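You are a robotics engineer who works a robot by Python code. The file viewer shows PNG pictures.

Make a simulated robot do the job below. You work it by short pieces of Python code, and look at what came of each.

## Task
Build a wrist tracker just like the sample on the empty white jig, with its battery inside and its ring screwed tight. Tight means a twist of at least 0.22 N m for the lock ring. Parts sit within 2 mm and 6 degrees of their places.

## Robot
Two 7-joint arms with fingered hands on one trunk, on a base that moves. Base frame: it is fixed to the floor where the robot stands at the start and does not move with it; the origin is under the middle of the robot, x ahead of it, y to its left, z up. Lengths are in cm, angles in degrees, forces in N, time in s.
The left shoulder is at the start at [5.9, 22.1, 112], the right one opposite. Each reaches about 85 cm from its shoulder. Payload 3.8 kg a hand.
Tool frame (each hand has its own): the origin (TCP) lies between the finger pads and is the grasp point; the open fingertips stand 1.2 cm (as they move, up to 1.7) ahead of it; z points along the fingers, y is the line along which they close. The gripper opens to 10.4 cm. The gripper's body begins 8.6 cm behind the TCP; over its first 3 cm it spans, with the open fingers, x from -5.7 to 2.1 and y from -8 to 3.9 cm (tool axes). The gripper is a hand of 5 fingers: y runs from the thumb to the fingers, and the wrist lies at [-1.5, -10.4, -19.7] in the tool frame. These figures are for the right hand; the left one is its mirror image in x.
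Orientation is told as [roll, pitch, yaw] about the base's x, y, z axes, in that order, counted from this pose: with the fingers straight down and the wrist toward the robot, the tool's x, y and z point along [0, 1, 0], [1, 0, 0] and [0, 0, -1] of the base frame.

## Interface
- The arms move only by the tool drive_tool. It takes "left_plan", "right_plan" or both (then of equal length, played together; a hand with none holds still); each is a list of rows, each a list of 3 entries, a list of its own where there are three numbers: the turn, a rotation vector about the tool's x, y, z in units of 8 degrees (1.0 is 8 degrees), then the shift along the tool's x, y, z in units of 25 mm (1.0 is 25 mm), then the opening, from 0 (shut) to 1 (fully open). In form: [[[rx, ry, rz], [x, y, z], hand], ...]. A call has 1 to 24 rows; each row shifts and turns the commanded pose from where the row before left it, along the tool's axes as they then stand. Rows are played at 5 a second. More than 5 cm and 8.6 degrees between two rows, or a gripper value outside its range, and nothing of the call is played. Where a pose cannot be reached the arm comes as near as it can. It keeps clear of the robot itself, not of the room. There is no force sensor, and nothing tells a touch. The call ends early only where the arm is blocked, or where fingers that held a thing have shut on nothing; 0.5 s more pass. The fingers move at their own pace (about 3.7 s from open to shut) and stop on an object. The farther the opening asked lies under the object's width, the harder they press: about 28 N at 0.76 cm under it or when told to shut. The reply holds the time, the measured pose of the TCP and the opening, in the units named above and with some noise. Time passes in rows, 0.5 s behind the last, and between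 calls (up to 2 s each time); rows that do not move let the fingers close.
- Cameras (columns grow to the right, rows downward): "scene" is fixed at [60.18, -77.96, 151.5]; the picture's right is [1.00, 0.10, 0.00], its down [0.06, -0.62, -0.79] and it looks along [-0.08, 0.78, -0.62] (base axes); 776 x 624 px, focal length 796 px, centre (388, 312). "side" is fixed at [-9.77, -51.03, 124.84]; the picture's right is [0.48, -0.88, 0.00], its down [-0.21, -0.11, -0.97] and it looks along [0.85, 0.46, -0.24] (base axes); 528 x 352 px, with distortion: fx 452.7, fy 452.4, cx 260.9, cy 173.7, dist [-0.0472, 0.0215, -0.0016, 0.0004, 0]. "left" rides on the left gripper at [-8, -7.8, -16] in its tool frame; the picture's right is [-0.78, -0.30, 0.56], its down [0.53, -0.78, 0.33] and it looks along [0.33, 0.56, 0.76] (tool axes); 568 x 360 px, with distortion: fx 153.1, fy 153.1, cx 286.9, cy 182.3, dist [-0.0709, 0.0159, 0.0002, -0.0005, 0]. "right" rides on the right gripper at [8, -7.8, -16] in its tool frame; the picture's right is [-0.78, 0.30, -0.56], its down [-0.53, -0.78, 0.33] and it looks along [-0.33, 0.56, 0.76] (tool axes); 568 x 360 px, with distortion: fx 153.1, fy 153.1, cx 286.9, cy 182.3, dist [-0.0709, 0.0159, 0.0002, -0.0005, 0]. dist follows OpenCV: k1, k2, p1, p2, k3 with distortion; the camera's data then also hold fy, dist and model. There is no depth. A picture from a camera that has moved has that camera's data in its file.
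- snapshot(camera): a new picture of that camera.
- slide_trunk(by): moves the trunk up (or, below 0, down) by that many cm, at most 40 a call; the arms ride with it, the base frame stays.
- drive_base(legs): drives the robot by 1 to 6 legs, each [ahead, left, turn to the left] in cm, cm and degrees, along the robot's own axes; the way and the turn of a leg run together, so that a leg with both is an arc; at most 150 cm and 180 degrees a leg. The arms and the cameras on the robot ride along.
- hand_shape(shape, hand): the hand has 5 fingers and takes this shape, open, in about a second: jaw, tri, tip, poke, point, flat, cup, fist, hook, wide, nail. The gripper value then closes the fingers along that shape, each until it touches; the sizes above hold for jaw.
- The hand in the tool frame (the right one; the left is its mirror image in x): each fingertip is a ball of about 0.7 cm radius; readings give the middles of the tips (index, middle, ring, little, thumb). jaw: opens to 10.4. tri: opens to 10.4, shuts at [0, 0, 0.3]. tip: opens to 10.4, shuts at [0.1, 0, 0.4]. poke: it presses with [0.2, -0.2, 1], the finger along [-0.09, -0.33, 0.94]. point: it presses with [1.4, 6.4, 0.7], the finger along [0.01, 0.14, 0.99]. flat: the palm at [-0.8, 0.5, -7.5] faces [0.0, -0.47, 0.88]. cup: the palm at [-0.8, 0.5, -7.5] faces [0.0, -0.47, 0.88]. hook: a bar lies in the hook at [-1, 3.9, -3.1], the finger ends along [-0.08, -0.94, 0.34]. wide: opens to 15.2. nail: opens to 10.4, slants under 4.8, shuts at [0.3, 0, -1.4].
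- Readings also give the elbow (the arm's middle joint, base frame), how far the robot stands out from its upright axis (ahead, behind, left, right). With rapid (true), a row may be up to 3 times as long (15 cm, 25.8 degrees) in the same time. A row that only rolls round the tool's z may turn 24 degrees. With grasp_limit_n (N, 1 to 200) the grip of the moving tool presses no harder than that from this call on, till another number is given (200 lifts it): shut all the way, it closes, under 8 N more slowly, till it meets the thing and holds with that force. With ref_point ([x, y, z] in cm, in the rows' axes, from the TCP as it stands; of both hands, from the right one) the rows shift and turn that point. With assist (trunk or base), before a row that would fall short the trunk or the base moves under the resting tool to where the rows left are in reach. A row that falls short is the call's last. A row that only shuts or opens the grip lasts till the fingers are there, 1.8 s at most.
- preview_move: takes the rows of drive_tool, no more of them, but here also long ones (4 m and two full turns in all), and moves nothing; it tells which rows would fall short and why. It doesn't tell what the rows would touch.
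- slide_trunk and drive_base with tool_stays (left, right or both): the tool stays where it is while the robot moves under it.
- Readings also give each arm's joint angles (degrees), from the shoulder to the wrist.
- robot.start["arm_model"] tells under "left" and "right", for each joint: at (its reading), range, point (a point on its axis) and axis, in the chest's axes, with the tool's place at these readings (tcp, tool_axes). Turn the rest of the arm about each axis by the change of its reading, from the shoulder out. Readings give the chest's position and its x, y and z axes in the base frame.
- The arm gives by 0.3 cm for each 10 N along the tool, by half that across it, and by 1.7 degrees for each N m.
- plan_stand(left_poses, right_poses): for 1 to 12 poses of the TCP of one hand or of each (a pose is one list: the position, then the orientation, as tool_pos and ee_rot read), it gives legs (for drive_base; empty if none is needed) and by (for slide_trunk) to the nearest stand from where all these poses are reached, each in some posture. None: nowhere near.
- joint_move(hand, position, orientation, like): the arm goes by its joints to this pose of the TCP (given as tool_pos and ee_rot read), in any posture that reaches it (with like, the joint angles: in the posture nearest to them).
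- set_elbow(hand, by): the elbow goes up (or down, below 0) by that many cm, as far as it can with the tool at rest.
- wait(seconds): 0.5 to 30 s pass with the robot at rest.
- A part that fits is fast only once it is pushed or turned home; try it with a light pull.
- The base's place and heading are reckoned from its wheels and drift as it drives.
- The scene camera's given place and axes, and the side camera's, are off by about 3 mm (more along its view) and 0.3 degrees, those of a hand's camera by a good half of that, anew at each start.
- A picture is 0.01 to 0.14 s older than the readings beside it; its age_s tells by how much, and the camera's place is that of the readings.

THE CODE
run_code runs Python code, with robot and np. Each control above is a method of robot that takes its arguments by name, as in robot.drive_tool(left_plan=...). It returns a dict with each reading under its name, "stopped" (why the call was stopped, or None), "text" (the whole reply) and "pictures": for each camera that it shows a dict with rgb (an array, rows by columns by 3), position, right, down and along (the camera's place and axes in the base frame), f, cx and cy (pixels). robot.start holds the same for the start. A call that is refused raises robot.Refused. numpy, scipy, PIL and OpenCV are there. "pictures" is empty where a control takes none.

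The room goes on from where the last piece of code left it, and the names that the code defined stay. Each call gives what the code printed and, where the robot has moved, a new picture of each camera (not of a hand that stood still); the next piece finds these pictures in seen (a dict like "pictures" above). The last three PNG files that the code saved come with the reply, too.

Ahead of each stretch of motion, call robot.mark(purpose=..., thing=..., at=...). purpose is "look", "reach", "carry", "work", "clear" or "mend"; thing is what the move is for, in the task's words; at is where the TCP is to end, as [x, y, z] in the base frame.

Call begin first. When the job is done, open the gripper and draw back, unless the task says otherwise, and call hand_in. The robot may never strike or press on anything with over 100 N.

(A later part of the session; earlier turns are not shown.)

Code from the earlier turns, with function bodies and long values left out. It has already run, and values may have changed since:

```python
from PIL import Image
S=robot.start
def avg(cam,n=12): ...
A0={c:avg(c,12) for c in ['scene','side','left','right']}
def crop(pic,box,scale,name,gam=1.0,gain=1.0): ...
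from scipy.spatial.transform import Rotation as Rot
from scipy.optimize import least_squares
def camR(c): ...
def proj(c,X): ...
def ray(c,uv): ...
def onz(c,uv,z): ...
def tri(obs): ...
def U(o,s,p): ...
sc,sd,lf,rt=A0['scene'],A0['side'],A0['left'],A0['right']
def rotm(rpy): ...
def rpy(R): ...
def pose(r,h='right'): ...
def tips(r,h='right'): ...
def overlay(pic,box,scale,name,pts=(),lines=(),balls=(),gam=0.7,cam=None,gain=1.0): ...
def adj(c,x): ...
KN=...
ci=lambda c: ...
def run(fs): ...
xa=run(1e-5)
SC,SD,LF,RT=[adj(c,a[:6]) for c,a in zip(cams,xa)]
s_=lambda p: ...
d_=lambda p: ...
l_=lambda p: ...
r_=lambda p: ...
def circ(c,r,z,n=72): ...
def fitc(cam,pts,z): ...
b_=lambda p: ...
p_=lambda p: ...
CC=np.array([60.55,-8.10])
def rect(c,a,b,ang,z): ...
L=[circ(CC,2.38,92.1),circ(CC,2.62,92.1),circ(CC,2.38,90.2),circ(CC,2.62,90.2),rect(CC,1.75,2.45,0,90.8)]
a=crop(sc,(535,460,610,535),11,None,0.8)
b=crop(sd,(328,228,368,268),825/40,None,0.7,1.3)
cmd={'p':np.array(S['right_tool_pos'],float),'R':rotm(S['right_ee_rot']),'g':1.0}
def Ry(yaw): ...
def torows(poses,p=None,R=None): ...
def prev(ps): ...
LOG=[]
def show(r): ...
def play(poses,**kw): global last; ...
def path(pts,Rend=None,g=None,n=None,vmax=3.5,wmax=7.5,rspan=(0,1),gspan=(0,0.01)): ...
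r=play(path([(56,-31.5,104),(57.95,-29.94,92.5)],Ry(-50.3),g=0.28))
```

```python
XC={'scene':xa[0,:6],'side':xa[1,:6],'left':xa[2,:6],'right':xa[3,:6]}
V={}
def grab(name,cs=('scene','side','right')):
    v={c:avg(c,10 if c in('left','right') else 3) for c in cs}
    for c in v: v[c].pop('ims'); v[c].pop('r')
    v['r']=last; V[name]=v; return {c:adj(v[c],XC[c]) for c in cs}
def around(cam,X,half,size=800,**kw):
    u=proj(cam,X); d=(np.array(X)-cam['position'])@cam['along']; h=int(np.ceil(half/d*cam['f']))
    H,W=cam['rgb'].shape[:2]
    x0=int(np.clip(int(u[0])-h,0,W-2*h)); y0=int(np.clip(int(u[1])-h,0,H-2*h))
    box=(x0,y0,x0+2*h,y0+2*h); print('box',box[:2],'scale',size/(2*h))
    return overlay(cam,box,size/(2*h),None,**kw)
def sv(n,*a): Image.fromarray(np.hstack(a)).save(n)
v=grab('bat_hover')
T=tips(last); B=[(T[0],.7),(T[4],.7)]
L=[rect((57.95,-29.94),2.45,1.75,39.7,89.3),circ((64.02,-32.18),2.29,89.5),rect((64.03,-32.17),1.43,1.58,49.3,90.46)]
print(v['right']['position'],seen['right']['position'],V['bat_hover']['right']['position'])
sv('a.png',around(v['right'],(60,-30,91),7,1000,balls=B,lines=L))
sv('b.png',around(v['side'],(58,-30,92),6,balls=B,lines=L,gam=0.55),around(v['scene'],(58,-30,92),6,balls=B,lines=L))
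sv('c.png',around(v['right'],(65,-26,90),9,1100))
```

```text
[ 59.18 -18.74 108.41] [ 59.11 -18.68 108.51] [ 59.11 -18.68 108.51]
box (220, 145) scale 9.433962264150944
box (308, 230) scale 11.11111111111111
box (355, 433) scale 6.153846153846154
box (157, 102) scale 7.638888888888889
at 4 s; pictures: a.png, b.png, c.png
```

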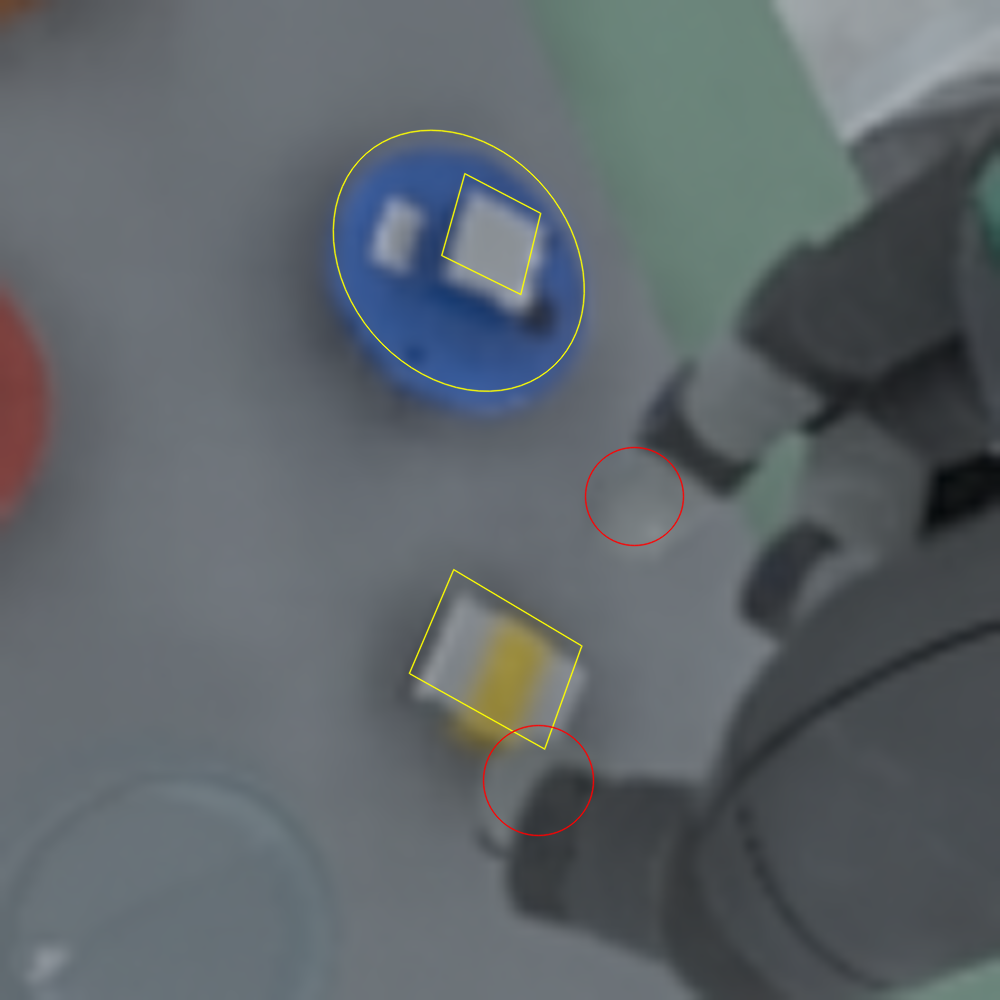

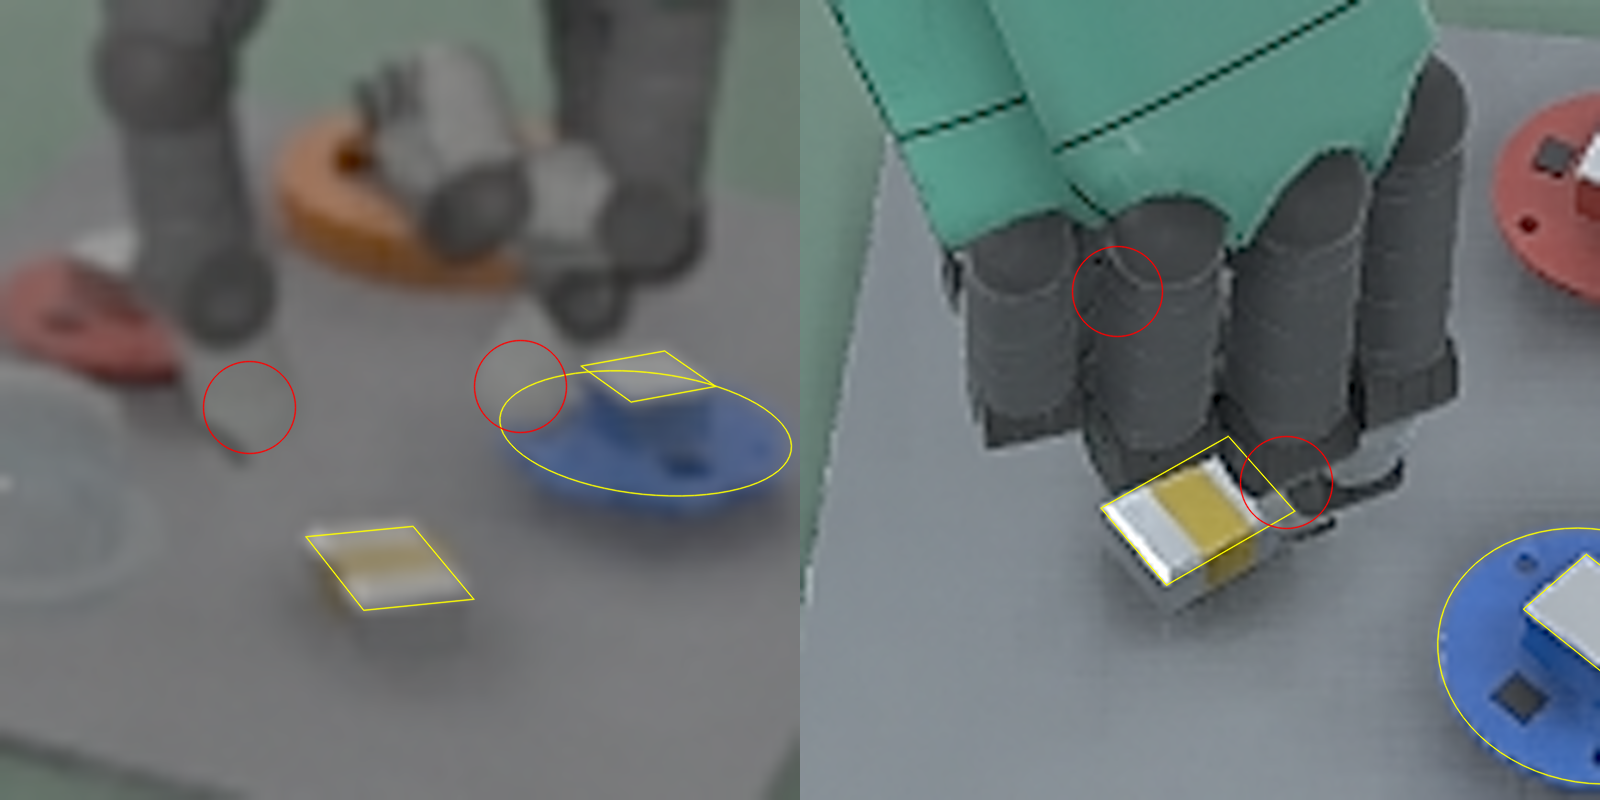

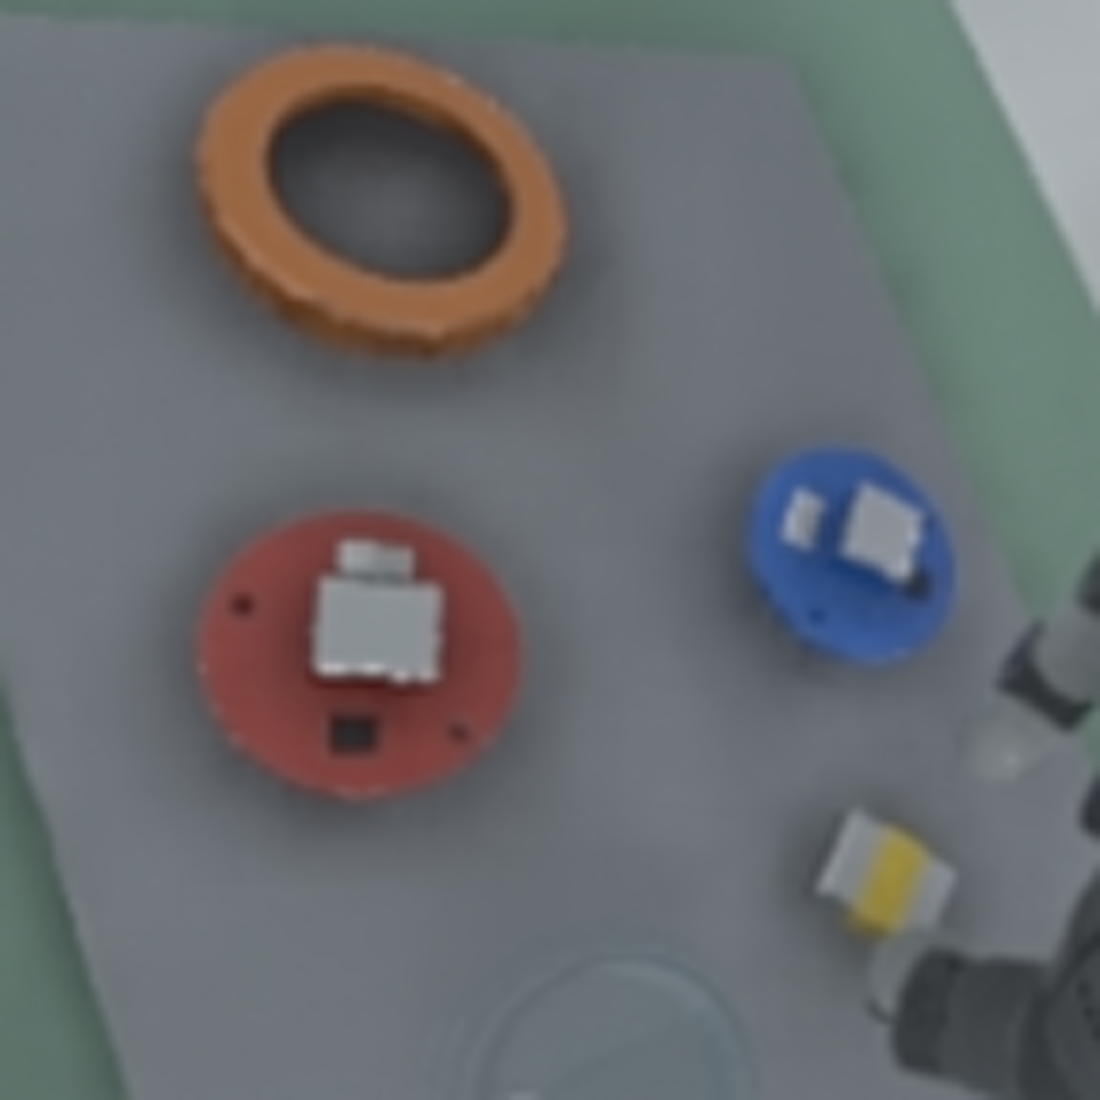

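```python
from scipy.ndimage import map_coordinates
V['start']=dict(A0); V['start']['r']=S
M=dict(jx=60.55,jy=-8.1,ja=0.,jw=9.9,jl=12.,jz=89.65,sx=63.57,sy=11.8,sa=0.3,tx=64.5,ty=-27.6,ta=-1.1,tw=25.,tl=17.85,tz=88.38,
 rx=72.67,ry=-26.1,ri=2.15,ro=3.1,rz=89.58,bx=64.02,by=-32.18,br=2.29,bz=89.5,ba=49.3,kw=1.43,kl=1.58,kz=90.46,ex=64.68,ey=-23.06,ea=-18.,
 ax=57.95,ay=-29.94,aa=39.7,al=2.45,aw=1.75,az=89.3)
def rectS(c,a,b,ang,z,n,m=0.15):
    Q=rect(c,a,b,ang,z); t=np.linspace(m,1-m,n)[:,None]
    P=np.concatenate([Q[i]*(1-t)+Q[i+1]*t for i in range(4)]); T=np.concatenate([np.repeat([(Q[i+1]-Q[i])/np.linalg.norm(Q[i+1]-Q[i])],n,0) for i in range(4)])
    return P,T
def circS(c,r,z,n):
    t=-np.arange(n)*2*np.pi/n
    return np.stack([c[0]+r*np.cos(t),c[1]+r*np.sin(t),0*t+z],1),np.stack([np.sin(t),-np.cos(t),0*t],1)
FE={'jig':lambda m:rectS((m['jx'],m['jy']),m['jw'],m['jl'],m['ja'],m['jz'],14,0.06),
'sam':lambda m:rectS((m['sx'],m['sy']),m['jw'],m['jl'],m['sa'],m['jz'],10,0.06),
'tray':lambda m:rectS((m['tx'],m['ty']),m['tw'],m['tl'],m['ta'],m['tz'],14,0.05),
'ringi':lambda m:circS((m['rx'],m['ry']),m['ri'],m['rz'],24),
'ringo':lambda m:circS((m['rx'],m['ry']),m['ro'],m['rz'],24),
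'blue':lambda m:circS((m['bx'],m['by']),m['br'],m['bz'],28),
'red':lambda m:circS((m['ex'],m['ey']),m['br'],m['bz'],28),
'bblk':lambda m:rectS((m['bx'],m['by']),m['kw'],m['kl'],m['ba'],m['kz'],4,0.25),
'rblk':lambda m:rectS((m['ex'],m['ey']),m['kw'],m['kl'],m['ea'],m['kz'],4,0.25),
'bat':lambda m:rectS((m['ax'],m['ay']),m['al'],m['aw'],m['aa'],m['az'],5,0.15)}
def edges(cam,P,T,rng=2.0,thr=5):
    u=proj(cam,P); t=proj(cam,P+0.01*T)-u; t/=np.linalg.norm(t,axis=1)[:,None]; n=np.stack([t[:,1],-t[:,0]],1)
    s=np.arange(-rng-0.5,rng+0.501,0.125); H,W=cam['rgb'].shape[:2]; out=[]
    for i in range(len(P)):
        q=(P[i]-cam['position'])@camR(cam).T
        if q[2]<1 or np.hypot(q[0],q[1])/q[2]>2.0 or not(4<u[i,0]<W-4 and 4<u[i,1]<H-4): continue
        pr=0
        for o in(-0.7,0,0.7):
            q=u[i]+s[:,None]*n[i]+o*t[i]-0.5
            pr=pr+np.stack([map_coordinates(cam['spl'][k],[q[:,1],q[:,0]],order=3,prefilter=False) for k in range(3)],1)/3
        d=pr[8:]-pr[:-8]; g=np.linalg.norm(d,axis=1); j=g.argmax()
        if j==0 or j==len(g)-1 or g[j]<thr: continue
        out.append((i,u[i]+s[j+4]*n[i],n[i],np.sign(d[j].sum())))
    return out
from scipy.ndimage import spline_filter
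def prep(c):
    if 'spl' not in c: c['spl']=[spline_filter(c['f32'][...,k]) for k in range(3)]
DV={}
def getcam(vn,c,XC=None,DV_=None):
    XC=XC or globals()['XC']; DV_=DV if DV_ is None else DV_
    q=V[vn][c]; prep(q)
    return adj(q,XC[c]+DV_.get((vn,c),np.zeros(6)))
def drawall(vn,c,fs,box,scale,name=None):
    cam=getcam(vn,c); return overlay(cam,box,scale,name,lines=[np.vstack([FE[f](M)[0],FE[f](M)[0][:1]]) for f in fs])
ALL=list(FE)
drawall('start','scene',ALL,(340,310,640,610),4,'a.png')
drawall('bat_hover','right',ALL,(0,80,340,360),4,'b.png');
```

```text
code7:15: RuntimeWarning: invalid value encountered in cast
  u=f(np.array(L)); cv2.polylines(a,[np.round(u*16).astype(np.int32)],False,(255,255,0),1,cv2.LINE_AA,4)
at 4 s; pictures: a.png, b.png
```

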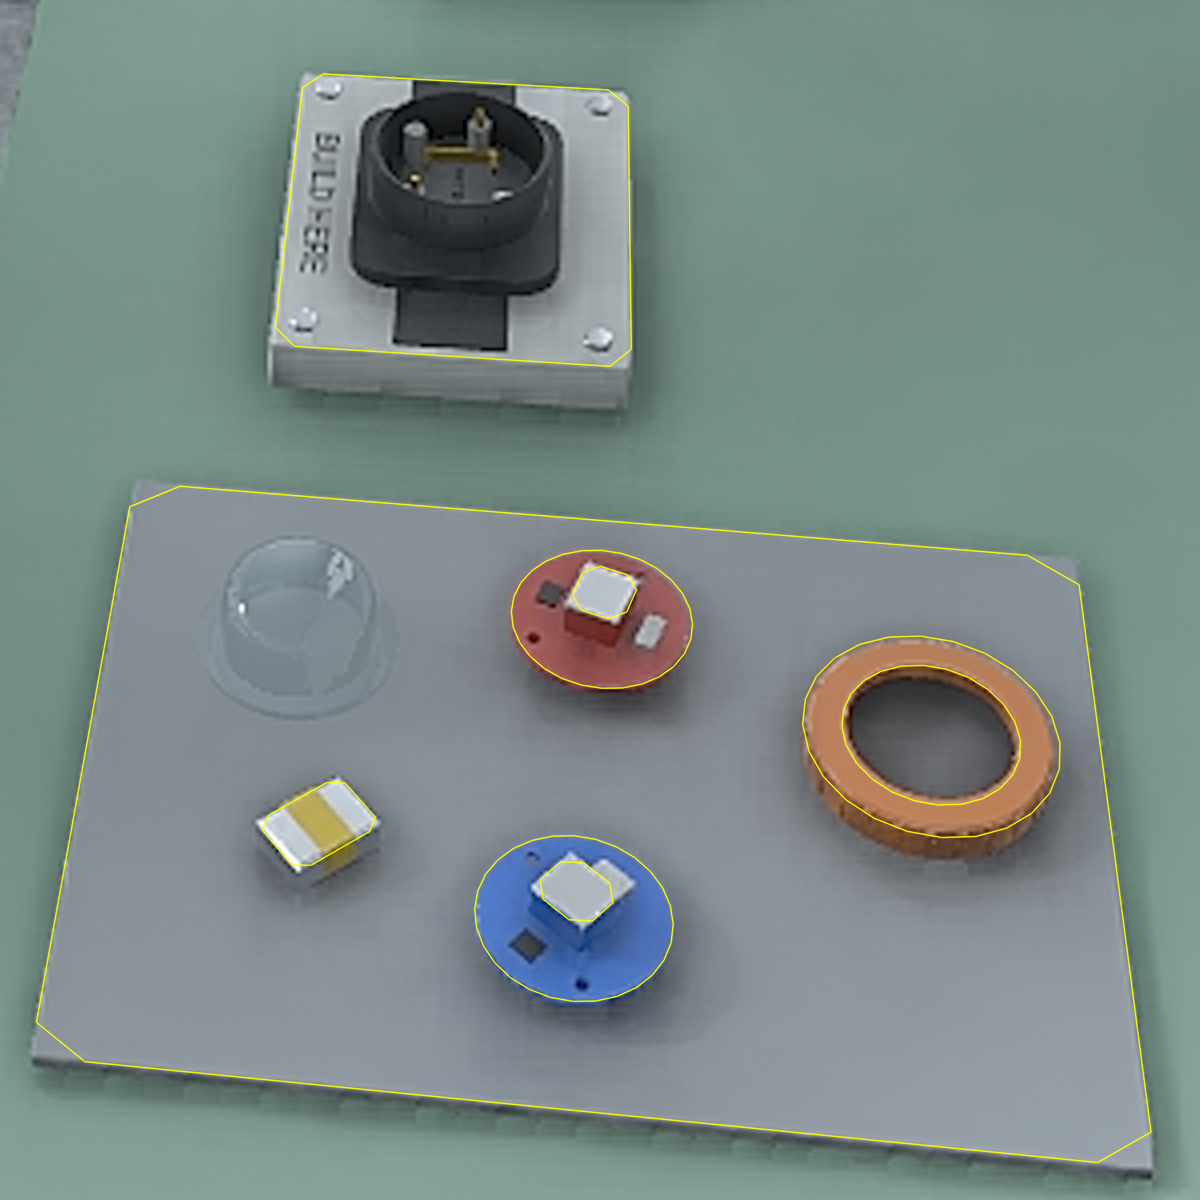

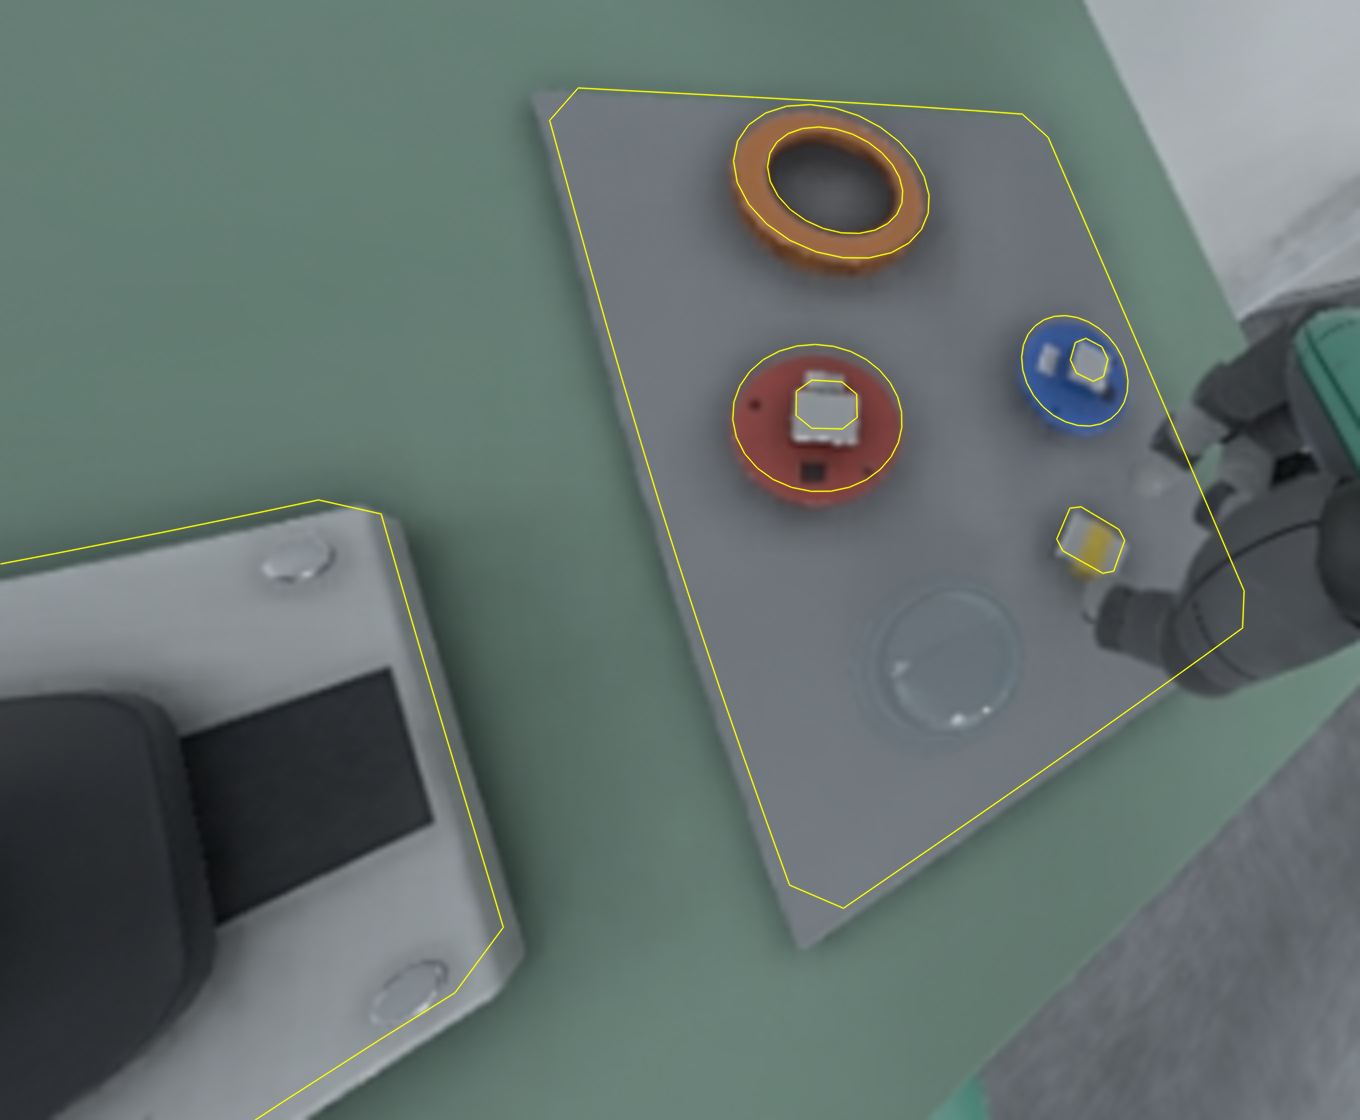

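```python
VF={('start','scene'):ALL,('start','side'):['jig','sam','tray','blue','red','bblk','rblk','bat'],('start','left'):ALL,('start','right'):[f for f in ALL if f!='sam'],('bat_hover','right'):[f for f in ALL if f!='sam']}
PT=[('start',['scene','side'][ci(c)],X,uv,1.0) for c,X,uv in KN]
T=tips(V['bat_hover']['r'])
PT+=[('bat_hover','right',T[0],U((220,145),9.434,(637,505)),1.0),('bat_hover','right',T[4],U((220,145),9.434,(535,785)),1.0),
     ('bat_hover','side',T[4],U((308,230),11.11,(243,405)),0.7),('bat_hover','side',T[0],U((308,230),11.11,(525,385)),0.7)]
def pnp(vn,c,XU):
    f=lambda d:np.concatenate([proj(adj(V[vn][c],XC[c]+d),X)-u for X,u in XU]+[d/2])
    s=least_squares(f,np.zeros(6)); DV[(vn,c)]=s.x; print(s.x,s.fun)
h_=lambda p:U((0,80),4,p); tq=rect((M['tx'],M['ty']),M['tw'],M['tl'],M['ta'],M['tz']); jq=rect((M['jx'],M['jy']),M['jw'],M['jl'],M['ja'],M['jz'])
pnp('bat_hover','right',[(tq[3],h_((802,950))),(tq[0],h_((531,90))),(tq[1],h_((1040,120))),(jq[1],h_((362,506))),((64.68,-23.06,90.46),h_((826,419))),((64.03,-32.17,90.46),h_((1091,368))),((57.95,-29.94,89.3),h_((1091,549)))])
SIG={'scene':np.array([.3,.3,.5,.3,.3,.3]),'side':np.array([.3,.3,.5,.3,.3,.3]),'left':np.array([.2,.2,.3,.2,.2,.2]),'right':np.array([.18,.18,.28,.18,.18,.18])}
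BI={c:0. for c in SIG}
def BA(rng=2.0,sv_=0.06):
    global M,XC,DV,BI,EE
    EE=[]
    for (vn,c),fs in VF.items():
        cam=getcam(vn,c)
        for f in fs:
            P,T=FE[f](M); e=edges(cam,P,T,rng)
            if f in('tray','blue','red','ringo','ringi'):   # only silhouette edges of the top face
                N=np.stack([-T[:,1],T[:,0],0*T[:,0]],1)*(-1 if f=='ringi' else 1); d=cam['position']-P; k=(N*d).sum(1)/d[:,2]
                e=[a for a in e if k[a[0]]<(0.15 if f!='ringi' else 5)]
            if e: EE.append((vn,c,f,np.array([a[0] for a in e]),np.array([a[1] for a in e]),np.array([a[2] for a in e]),np.array([a[3] for a in e])))
    mk=list(M); ck=list(XC); dk=[k for k in VF if k[1]=='right']
    def un(x):
        m=dict(zip(mk,x)); o=len(mk); xc={c:x[o+6*i:o+6*i+6] for i,c in enumerate(ck)}; o+=24
        bi=dict(zip(ck,x[o:o+4])); o+=4
        return m,xc,bi,{k:x[o+6*i:o+6*i+6] for i,k in enumerate(dk)}
    x0=np.concatenate([list(M.values())]+[XC[c] for c in ck]+[[BI[c] for c in ck]]+[DV.get(k,np.zeros(6)) for k in dk])
    def res(x,det=False):
        m,xc,bi,dv=un(x); FP={f:FE[f](m)[0] for f in FE}; C={}
        def gc(vn,c):
            if (vn,c) not in C: C[(vn,c)]=getcam(vn,c,xc,dv)
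            return C[(vn,c)]
        r=[];D={}
        for vn,c,f,i,u,n,sg in EE:
            e=((proj(gc(vn,c),FP[f][i])-u)*n).sum(1)-sg*bi[c]; D.setdefault((vn,c),[]).append(e)
            e=e/0.3; r.append(np.sign(e)*np.sqrt(np.log1p(e*e))*0.7)
        if det: return {k:(len(np.concatenate(a)),round(float(np.median(abs(np.concatenate(a)))),2)) for k,a in D.items()}, np.array([proj(gc(vn,c) if c!='right' else getcam(vn,c,xc,{}),X)-u for vn,c,X,u,s in PT]).ravel()
        for vn,c,X,u,s in PT: r.append((proj(gc(vn,c) if c!='right' else getcam(vn,c,xc,{}),X)-u)/s)
        r+=[xc[c]/SIG[c] for c in ck]+[dv[k]/sv_ for k in dk]+[(x[:len(mk)]-x0[:len(mk)])/3,np.array(list(bi.values()))/0.2]
        return np.concatenate(r)
    s=least_squares(res,x0,max_nfev=30); M,XC,BI,dv=un(s.x); DV.update(dv)
    return res(s.x,True)
def rep(o):
    print(o); print({k:round(float(a),2) for k,a in M.items()}); print(XC,BI,DV)
BA(2.0); rep(BA(1.2))
```

```text
[-0.11 -0.56  0.17 -0.43  0.21 -0.41] [ 0.37  0.23  0.42 -0.06 -0.24 -0.43  0.04 -0.02 -0.35 -0.46 -0.45  0.17 -0.03  0.5  -0.05 -0.28  0.08 -0.22  0.11 -0.21]
({('start', 'scene'): (249, 0.13), ('start', 'side'): (156, 0.13), ('start', 'left'): (215, 0.15), ('start', 'right'): (168, 0.1), ('bat_hover', 'right'): (194, 0.11)}, array([ 0.42, -0.66,  1.08, -0.13, -0.22, -0.69,  0.09,  0.64, -0.03, -0.41,  0.73,  0.48,  0.37, -0.11, -0.45, -0.1 ,  0.4 ,  0.7 ,  0.19,  0.2 ,  0.7 ,
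        1.13,  0.75,  0.19, -0.2 ,  0.17]))
{'jx': 60.46, 'jy': -8.09, 'ja': -0.3, 'jw': 10.0, 'jl': 11.98, 'jz': 89.63, 'sx': 63.54, 'sy': 11.89, 'sa': -0.1, 'tx': 64.45, 'ty': -27.52, 'ta': -1.28, 'tw': 24.94, 'tl': 17.87, 'tz': 88.37, 'rx': 72.6, 'ry': -26.03, 'ri': 2.05, 'ro': 2.88, 'rz': 89.66, 'bx': 63.96, 'by': -32.14, 'br': 2.26, 'bz': 89.49, 'ba': 49.47, 'kw': 1.4, 'kl': 1.6, 'kz': 90.49, 'ex': 64.56, 'ey': -23.06, 'ea': -20.69, 'ax': 57.9, 'ay': -29.93, 'aa': 39.03, 'al': 2.4, 'aw': 1.68, 'az': 89.37}
{'scene': array([ 0.  , -0.17,  0.04,  0.1 , -0.45,  0.29]), 'side': array([-0.1 , -0.06,  0.07,  0.06,  0.05, -0.13]), 'left': array([-0.08, -0.08, -0.05,  0.03, -0.05,  0.42]), 'right': array([-0.04, -0.21,  0.32, -0.08, -0.21,  0.  ])} {'scene': np.float64(-0.020237379223352236), 'side': np.float64(0.14282310763507822), 'left': np.float64(0.23026101673411092), 'right': np.float64(0.08574456367026984)} {('bat_hover', 'right'): array([-0.01, -0.1 ,  0.05,  0.02, -0.  ,  0.01]), ('start', 'right'): array([-0.02,  0.03, -0.03, -0.01, -0.03, -0.01])}
at 4 s; pictures: none, as the robot has not moved
```

```python
robot.mark(purpose='reach',thing='battery',at=[57.86,-30.04,89.68])
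r=play(path([(57.86,-30.04,89.68)],Ry(-51),n=4))
def look(name,cs=('scene','side','right')):
    grab(name,cs); return {c:getcam(name,c) for c in cs}
v=look('bat_down')
T=tips(last); B=[(T[0],.75),(T[4],.75)]; print(T[[0,4]])
L=[rect((M['ax'],M['ay']),2.4,1.7,39,89.37),circ((M['bx'],M['by']),M['br'],M['bz']),rect((M['bx'],M['by']),1.4,1.6,M['ba'],M['kz'])]
sv('a.png',around(v['right'],(60,-30,90),6,1000,balls=B,lines=L))
sv('b.png',around(v['side'],(58,-30,91),5,balls=B,lines=L,gam=0.8,gain=1.8),around(v['side'],(58,-30,91),5,gam=0.8,gain=1.8))
```

```text
{'stopped': None, 'time_s': 5.1, 'right_tool_pos': [57.99, -30.0, 89.82], 'right_ee_rot': [-0.1, 0.0, -51.2], 'right_gripper_width': 2.7, 'right_fingertips': [[0.0, 2.09, 0.43], [-0.82, -0.41, -4.74], [-2.46, -0.68, -5.63], [-3.76, -0.81, -6.12], [-0.03, -2.25, 0.35]], 'right_joint angles': [-45.3, 137.7, 39.9, 100.1, 73.4, -70.1, 108.5], 'robot x, y, heading': [0.08, -0.23, 0.1], 'chest position': [1.94, -0.02, 112.68]}
cmd [ 57.86 -30.04  89.68] [  0.   0. -51.] 0.28
[[ 59.3  -31.63  89.39]
 [ 56.56 -28.27  89.47]]
box (229, 148) scale 10.204081632653061
box (314, 241) scale 13.333333333333334
box (314, 241) scale 13.333333333333334
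at 5 s; pictures: scene, right, side, a.png, b.png
```

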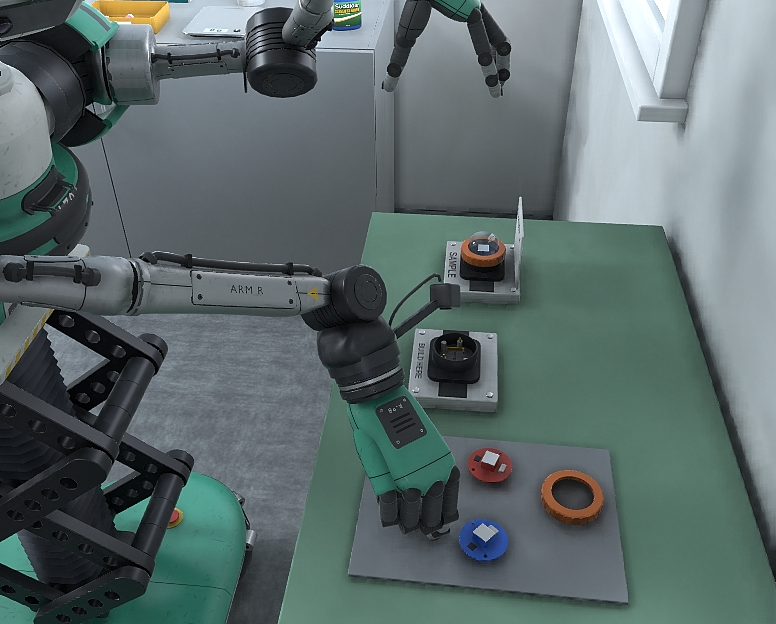

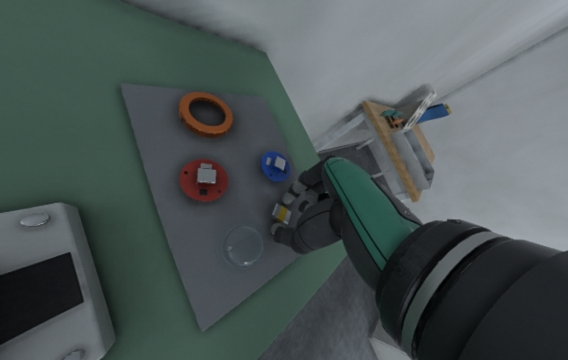

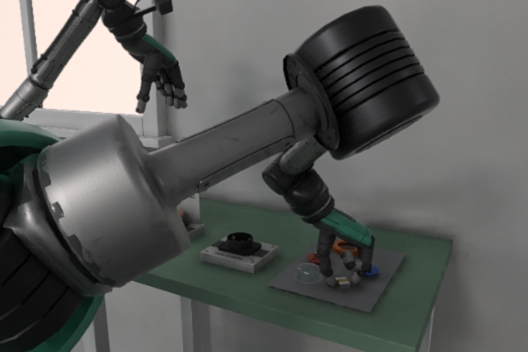

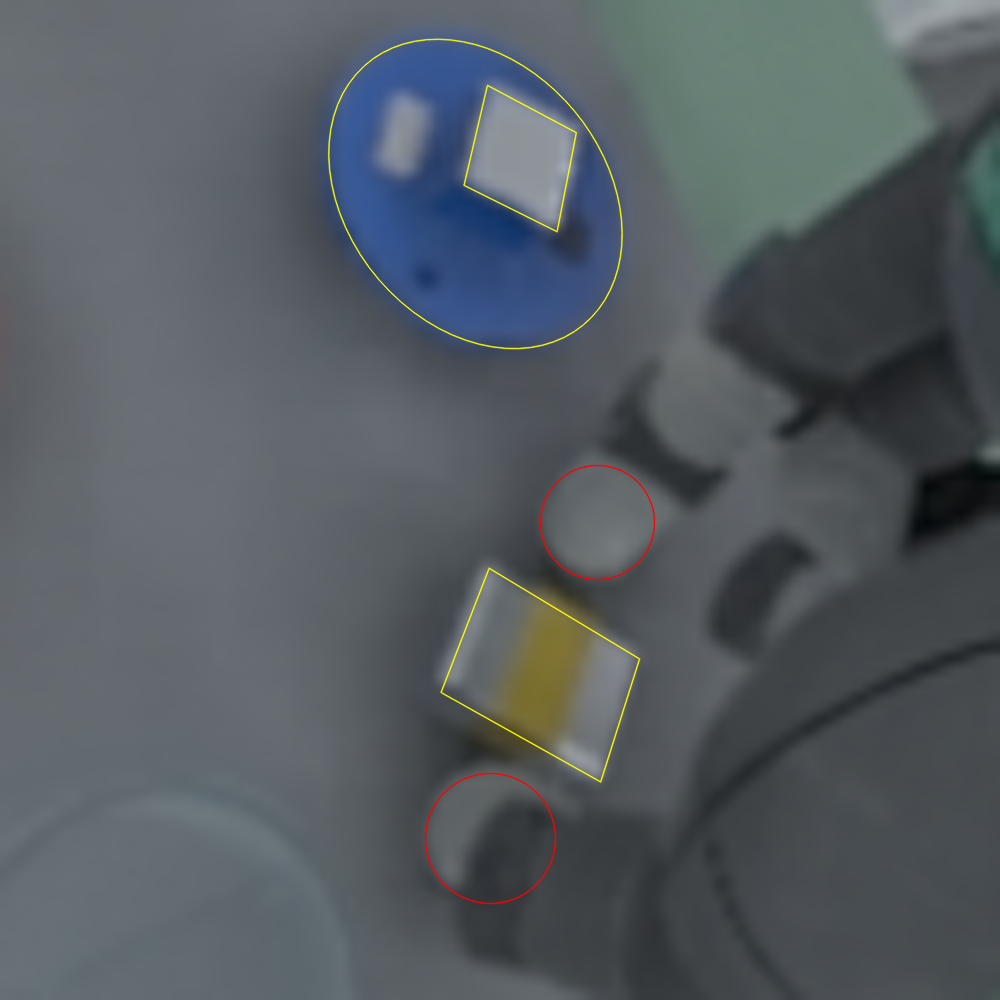

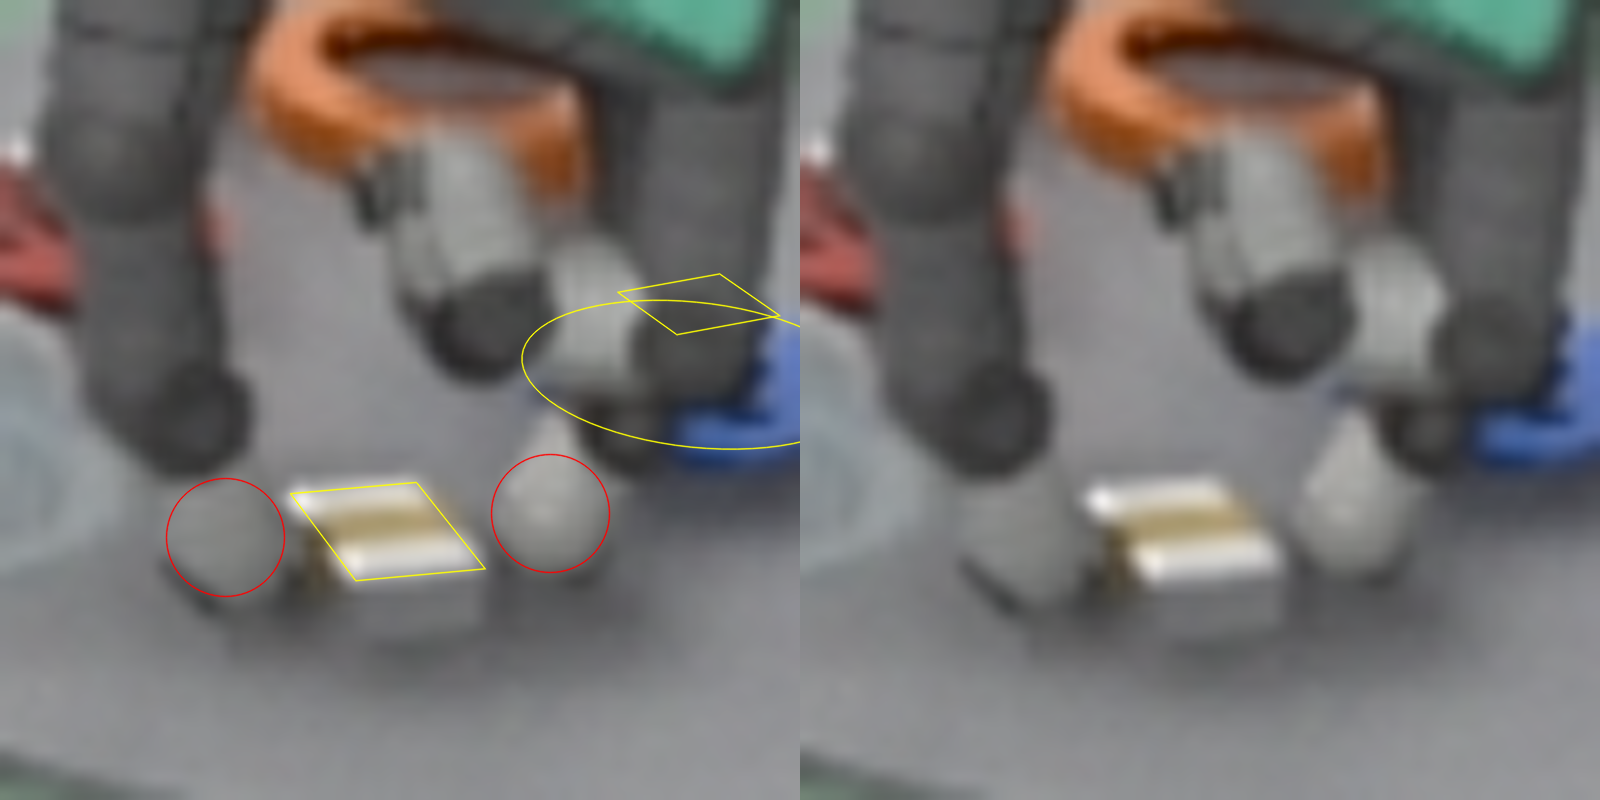

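```python
p=cmd['p']+[-0.03,0,-0.15]; R=cmd['R']
r=play([(p,R,0.28),(p,R,0.0),(p,R,0.0)],grasp_limit_n=6)
v=look('bat_grip')
T=tips(last); B=[(T[0],.75),(T[4],.75)]; print(T[[0,4]])
sv('a.png',around(v['right'],(58,-30,90),4,balls=B,lines=L),around(v['right'],(58,-30,90),4,gain=1.4))
sv('b.png',around(v['side'],(58,-30,91),5,balls=B,lines=L,gam=0.8,gain=1.8),around(v['side'],(58,-30,91),5,gam=0.8,gain=1.8))
```

```text
{'stopped': None, 'time_s': 7.2, 'right_tool_pos': [57.98, -30.04, 89.83], 'right_ee_rot': [0.0, -0.2, -51.2], 'right_gripper_width': 0.91, 'right_fingertips': [[0.08, 1.46, 0.47], [-0.82, -0.26, -5.4], [-2.48, -0.74, -6.16], [-3.58, -0.62, -6.81], [0.07, -1.43, 0.39]], 'right_joint angles': [-45.3, 137.8, 39.8, 100.2, 73.1, -70.1, 108.8], 'robot x, y, heading': [0.08, -0.23, 0.1], 'chest position': [1.89, -0.02, 112.68]}
cmd [ 57.83 -30.04  89.53] [  0.   0. -51.] 0.0
[[ 58.96 -31.13  89.37]
 [ 57.14 -28.88  89.44]]
box (251, 177) scale 12.121212121212121
box (251, 177) scale 12.121212121212121
box (314, 241) scale 13.333333333333334
box (314, 241) scale 13.333333333333334
at 7 s; pictures: scene, right, side, a.png, b.png
```

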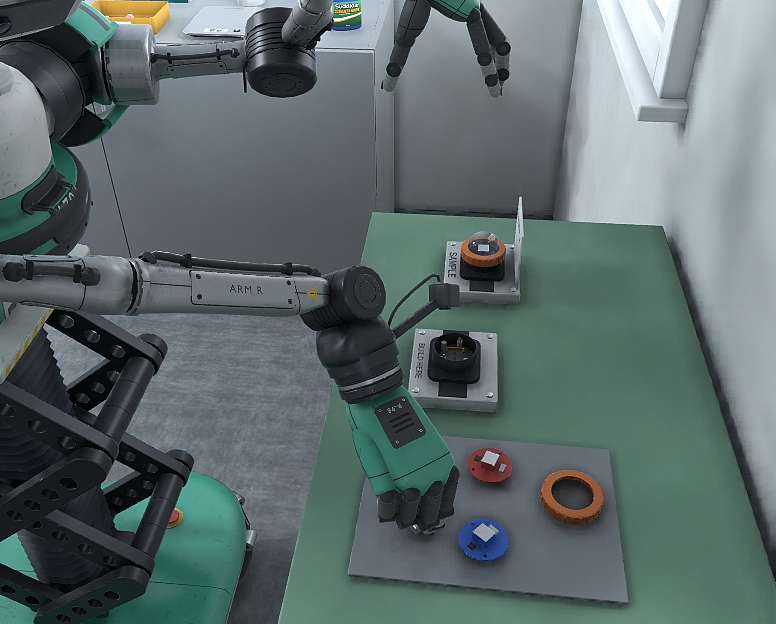

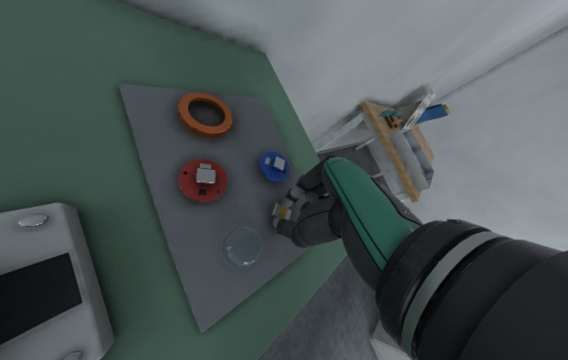

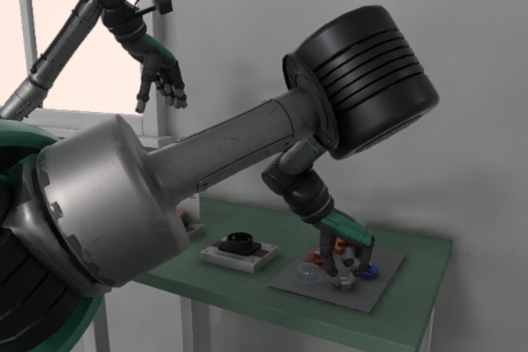

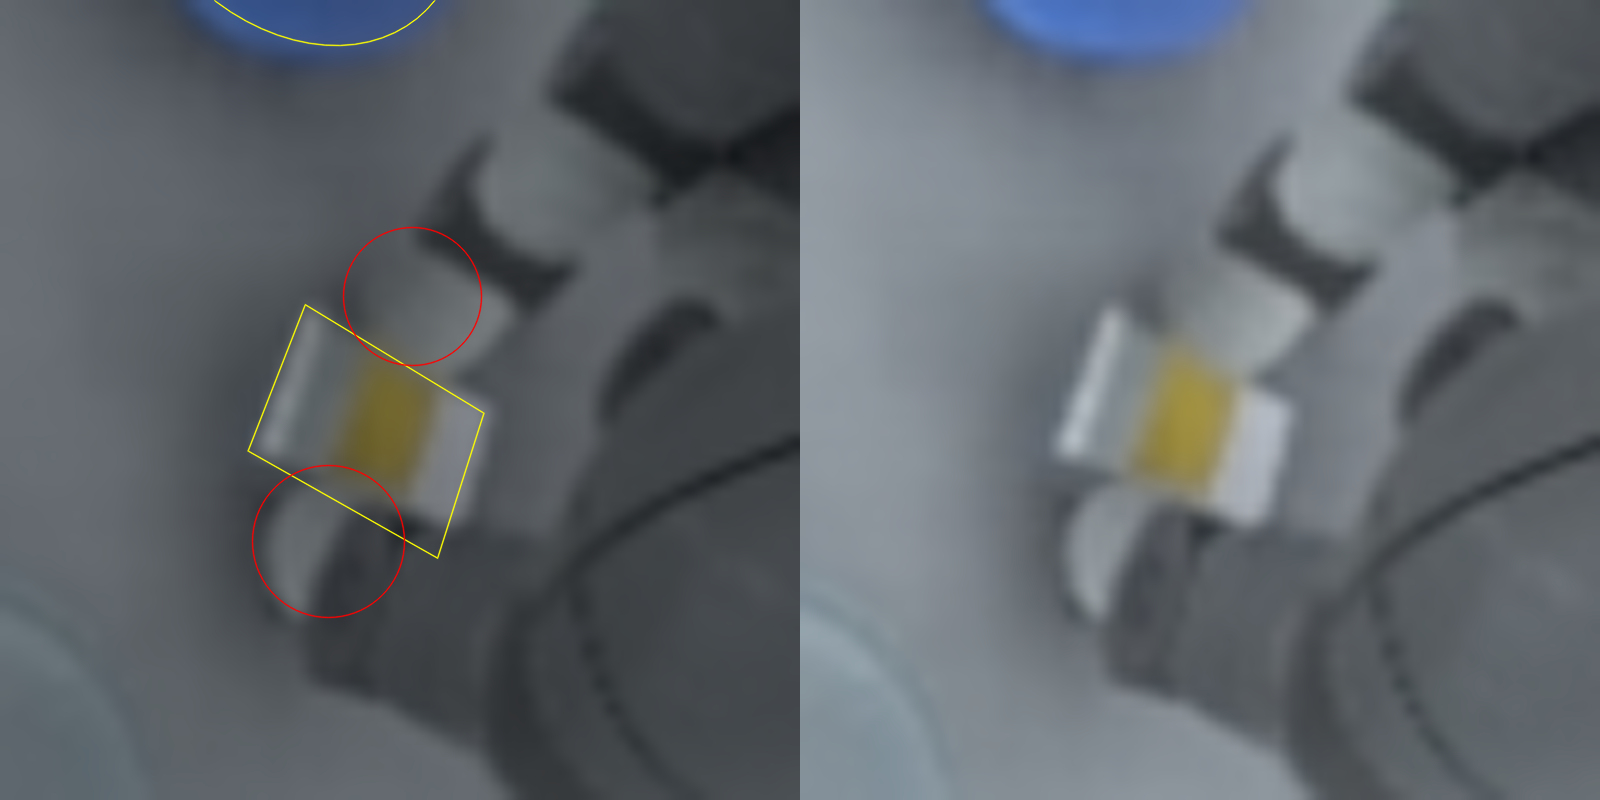

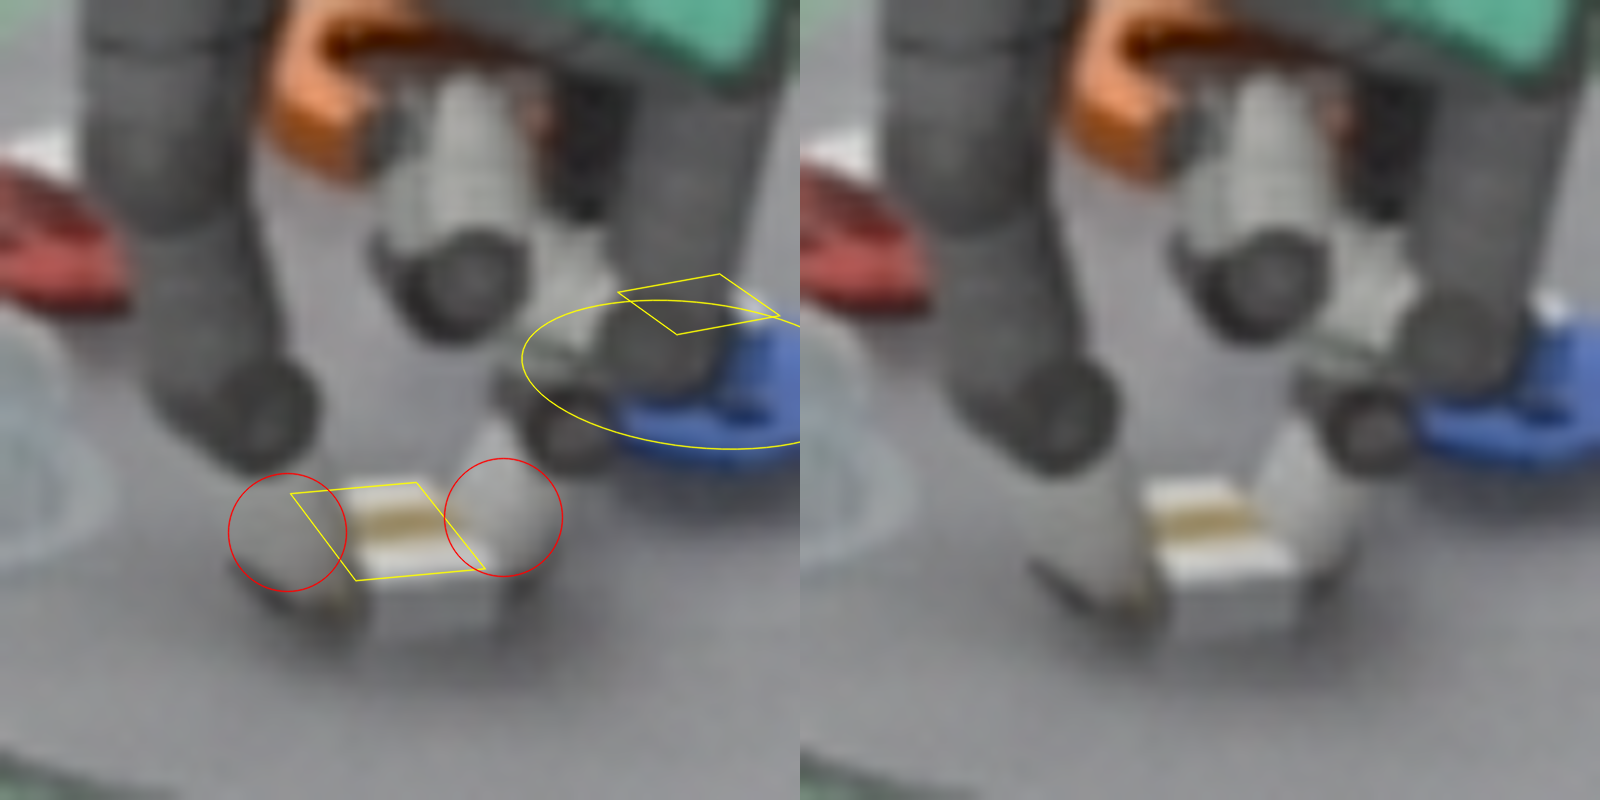

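```python
robot.mark(purpose='carry',thing='battery',at=[60.46,-8.09,92.7])
r=play(path([cmd['p']+[0.1,0,4.0]],n=5))
v=look('bat_lift')
T=tips(last); B=[(T[0],.75),(T[4],.75)]; X=pose(last)[0]
sv('a.png',around(v['right'],X,4,gain=1.4),around(v['side'],X,4,gam=0.8,gain=1.8))
```

```text
{'stopped': None, 'time_s': 8.5, 'right_tool_pos': [57.99, -30.21, 93.56], 'right_ee_rot': [0.1, 0.0, -51.1], 'right_gripper_width': 0.88, 'right_fingertips': [[-0.01, 1.34, 0.55], [-0.76, -0.22, -5.76], [-2.55, -0.49, -6.62], [-3.71, -0.48, -7.05], [0.07, -1.43, 0.39]], 'right_joint angles': [-41.1, 136.8, 41.0, 100.2, 76.7, -72.9, 104.5], 'robot x, y, heading': [0.08, -0.23, 0.1], 'chest position': [1.94, -0.02, 112.68]}
cmd [ 57.93 -30.04  93.53] [  0.   0. -51.] 0.0
box (250, 178) scale 12.121212121212121
box (321, 232) scale 16.0
at 9 s; pictures: scene, right, side, a.png
```

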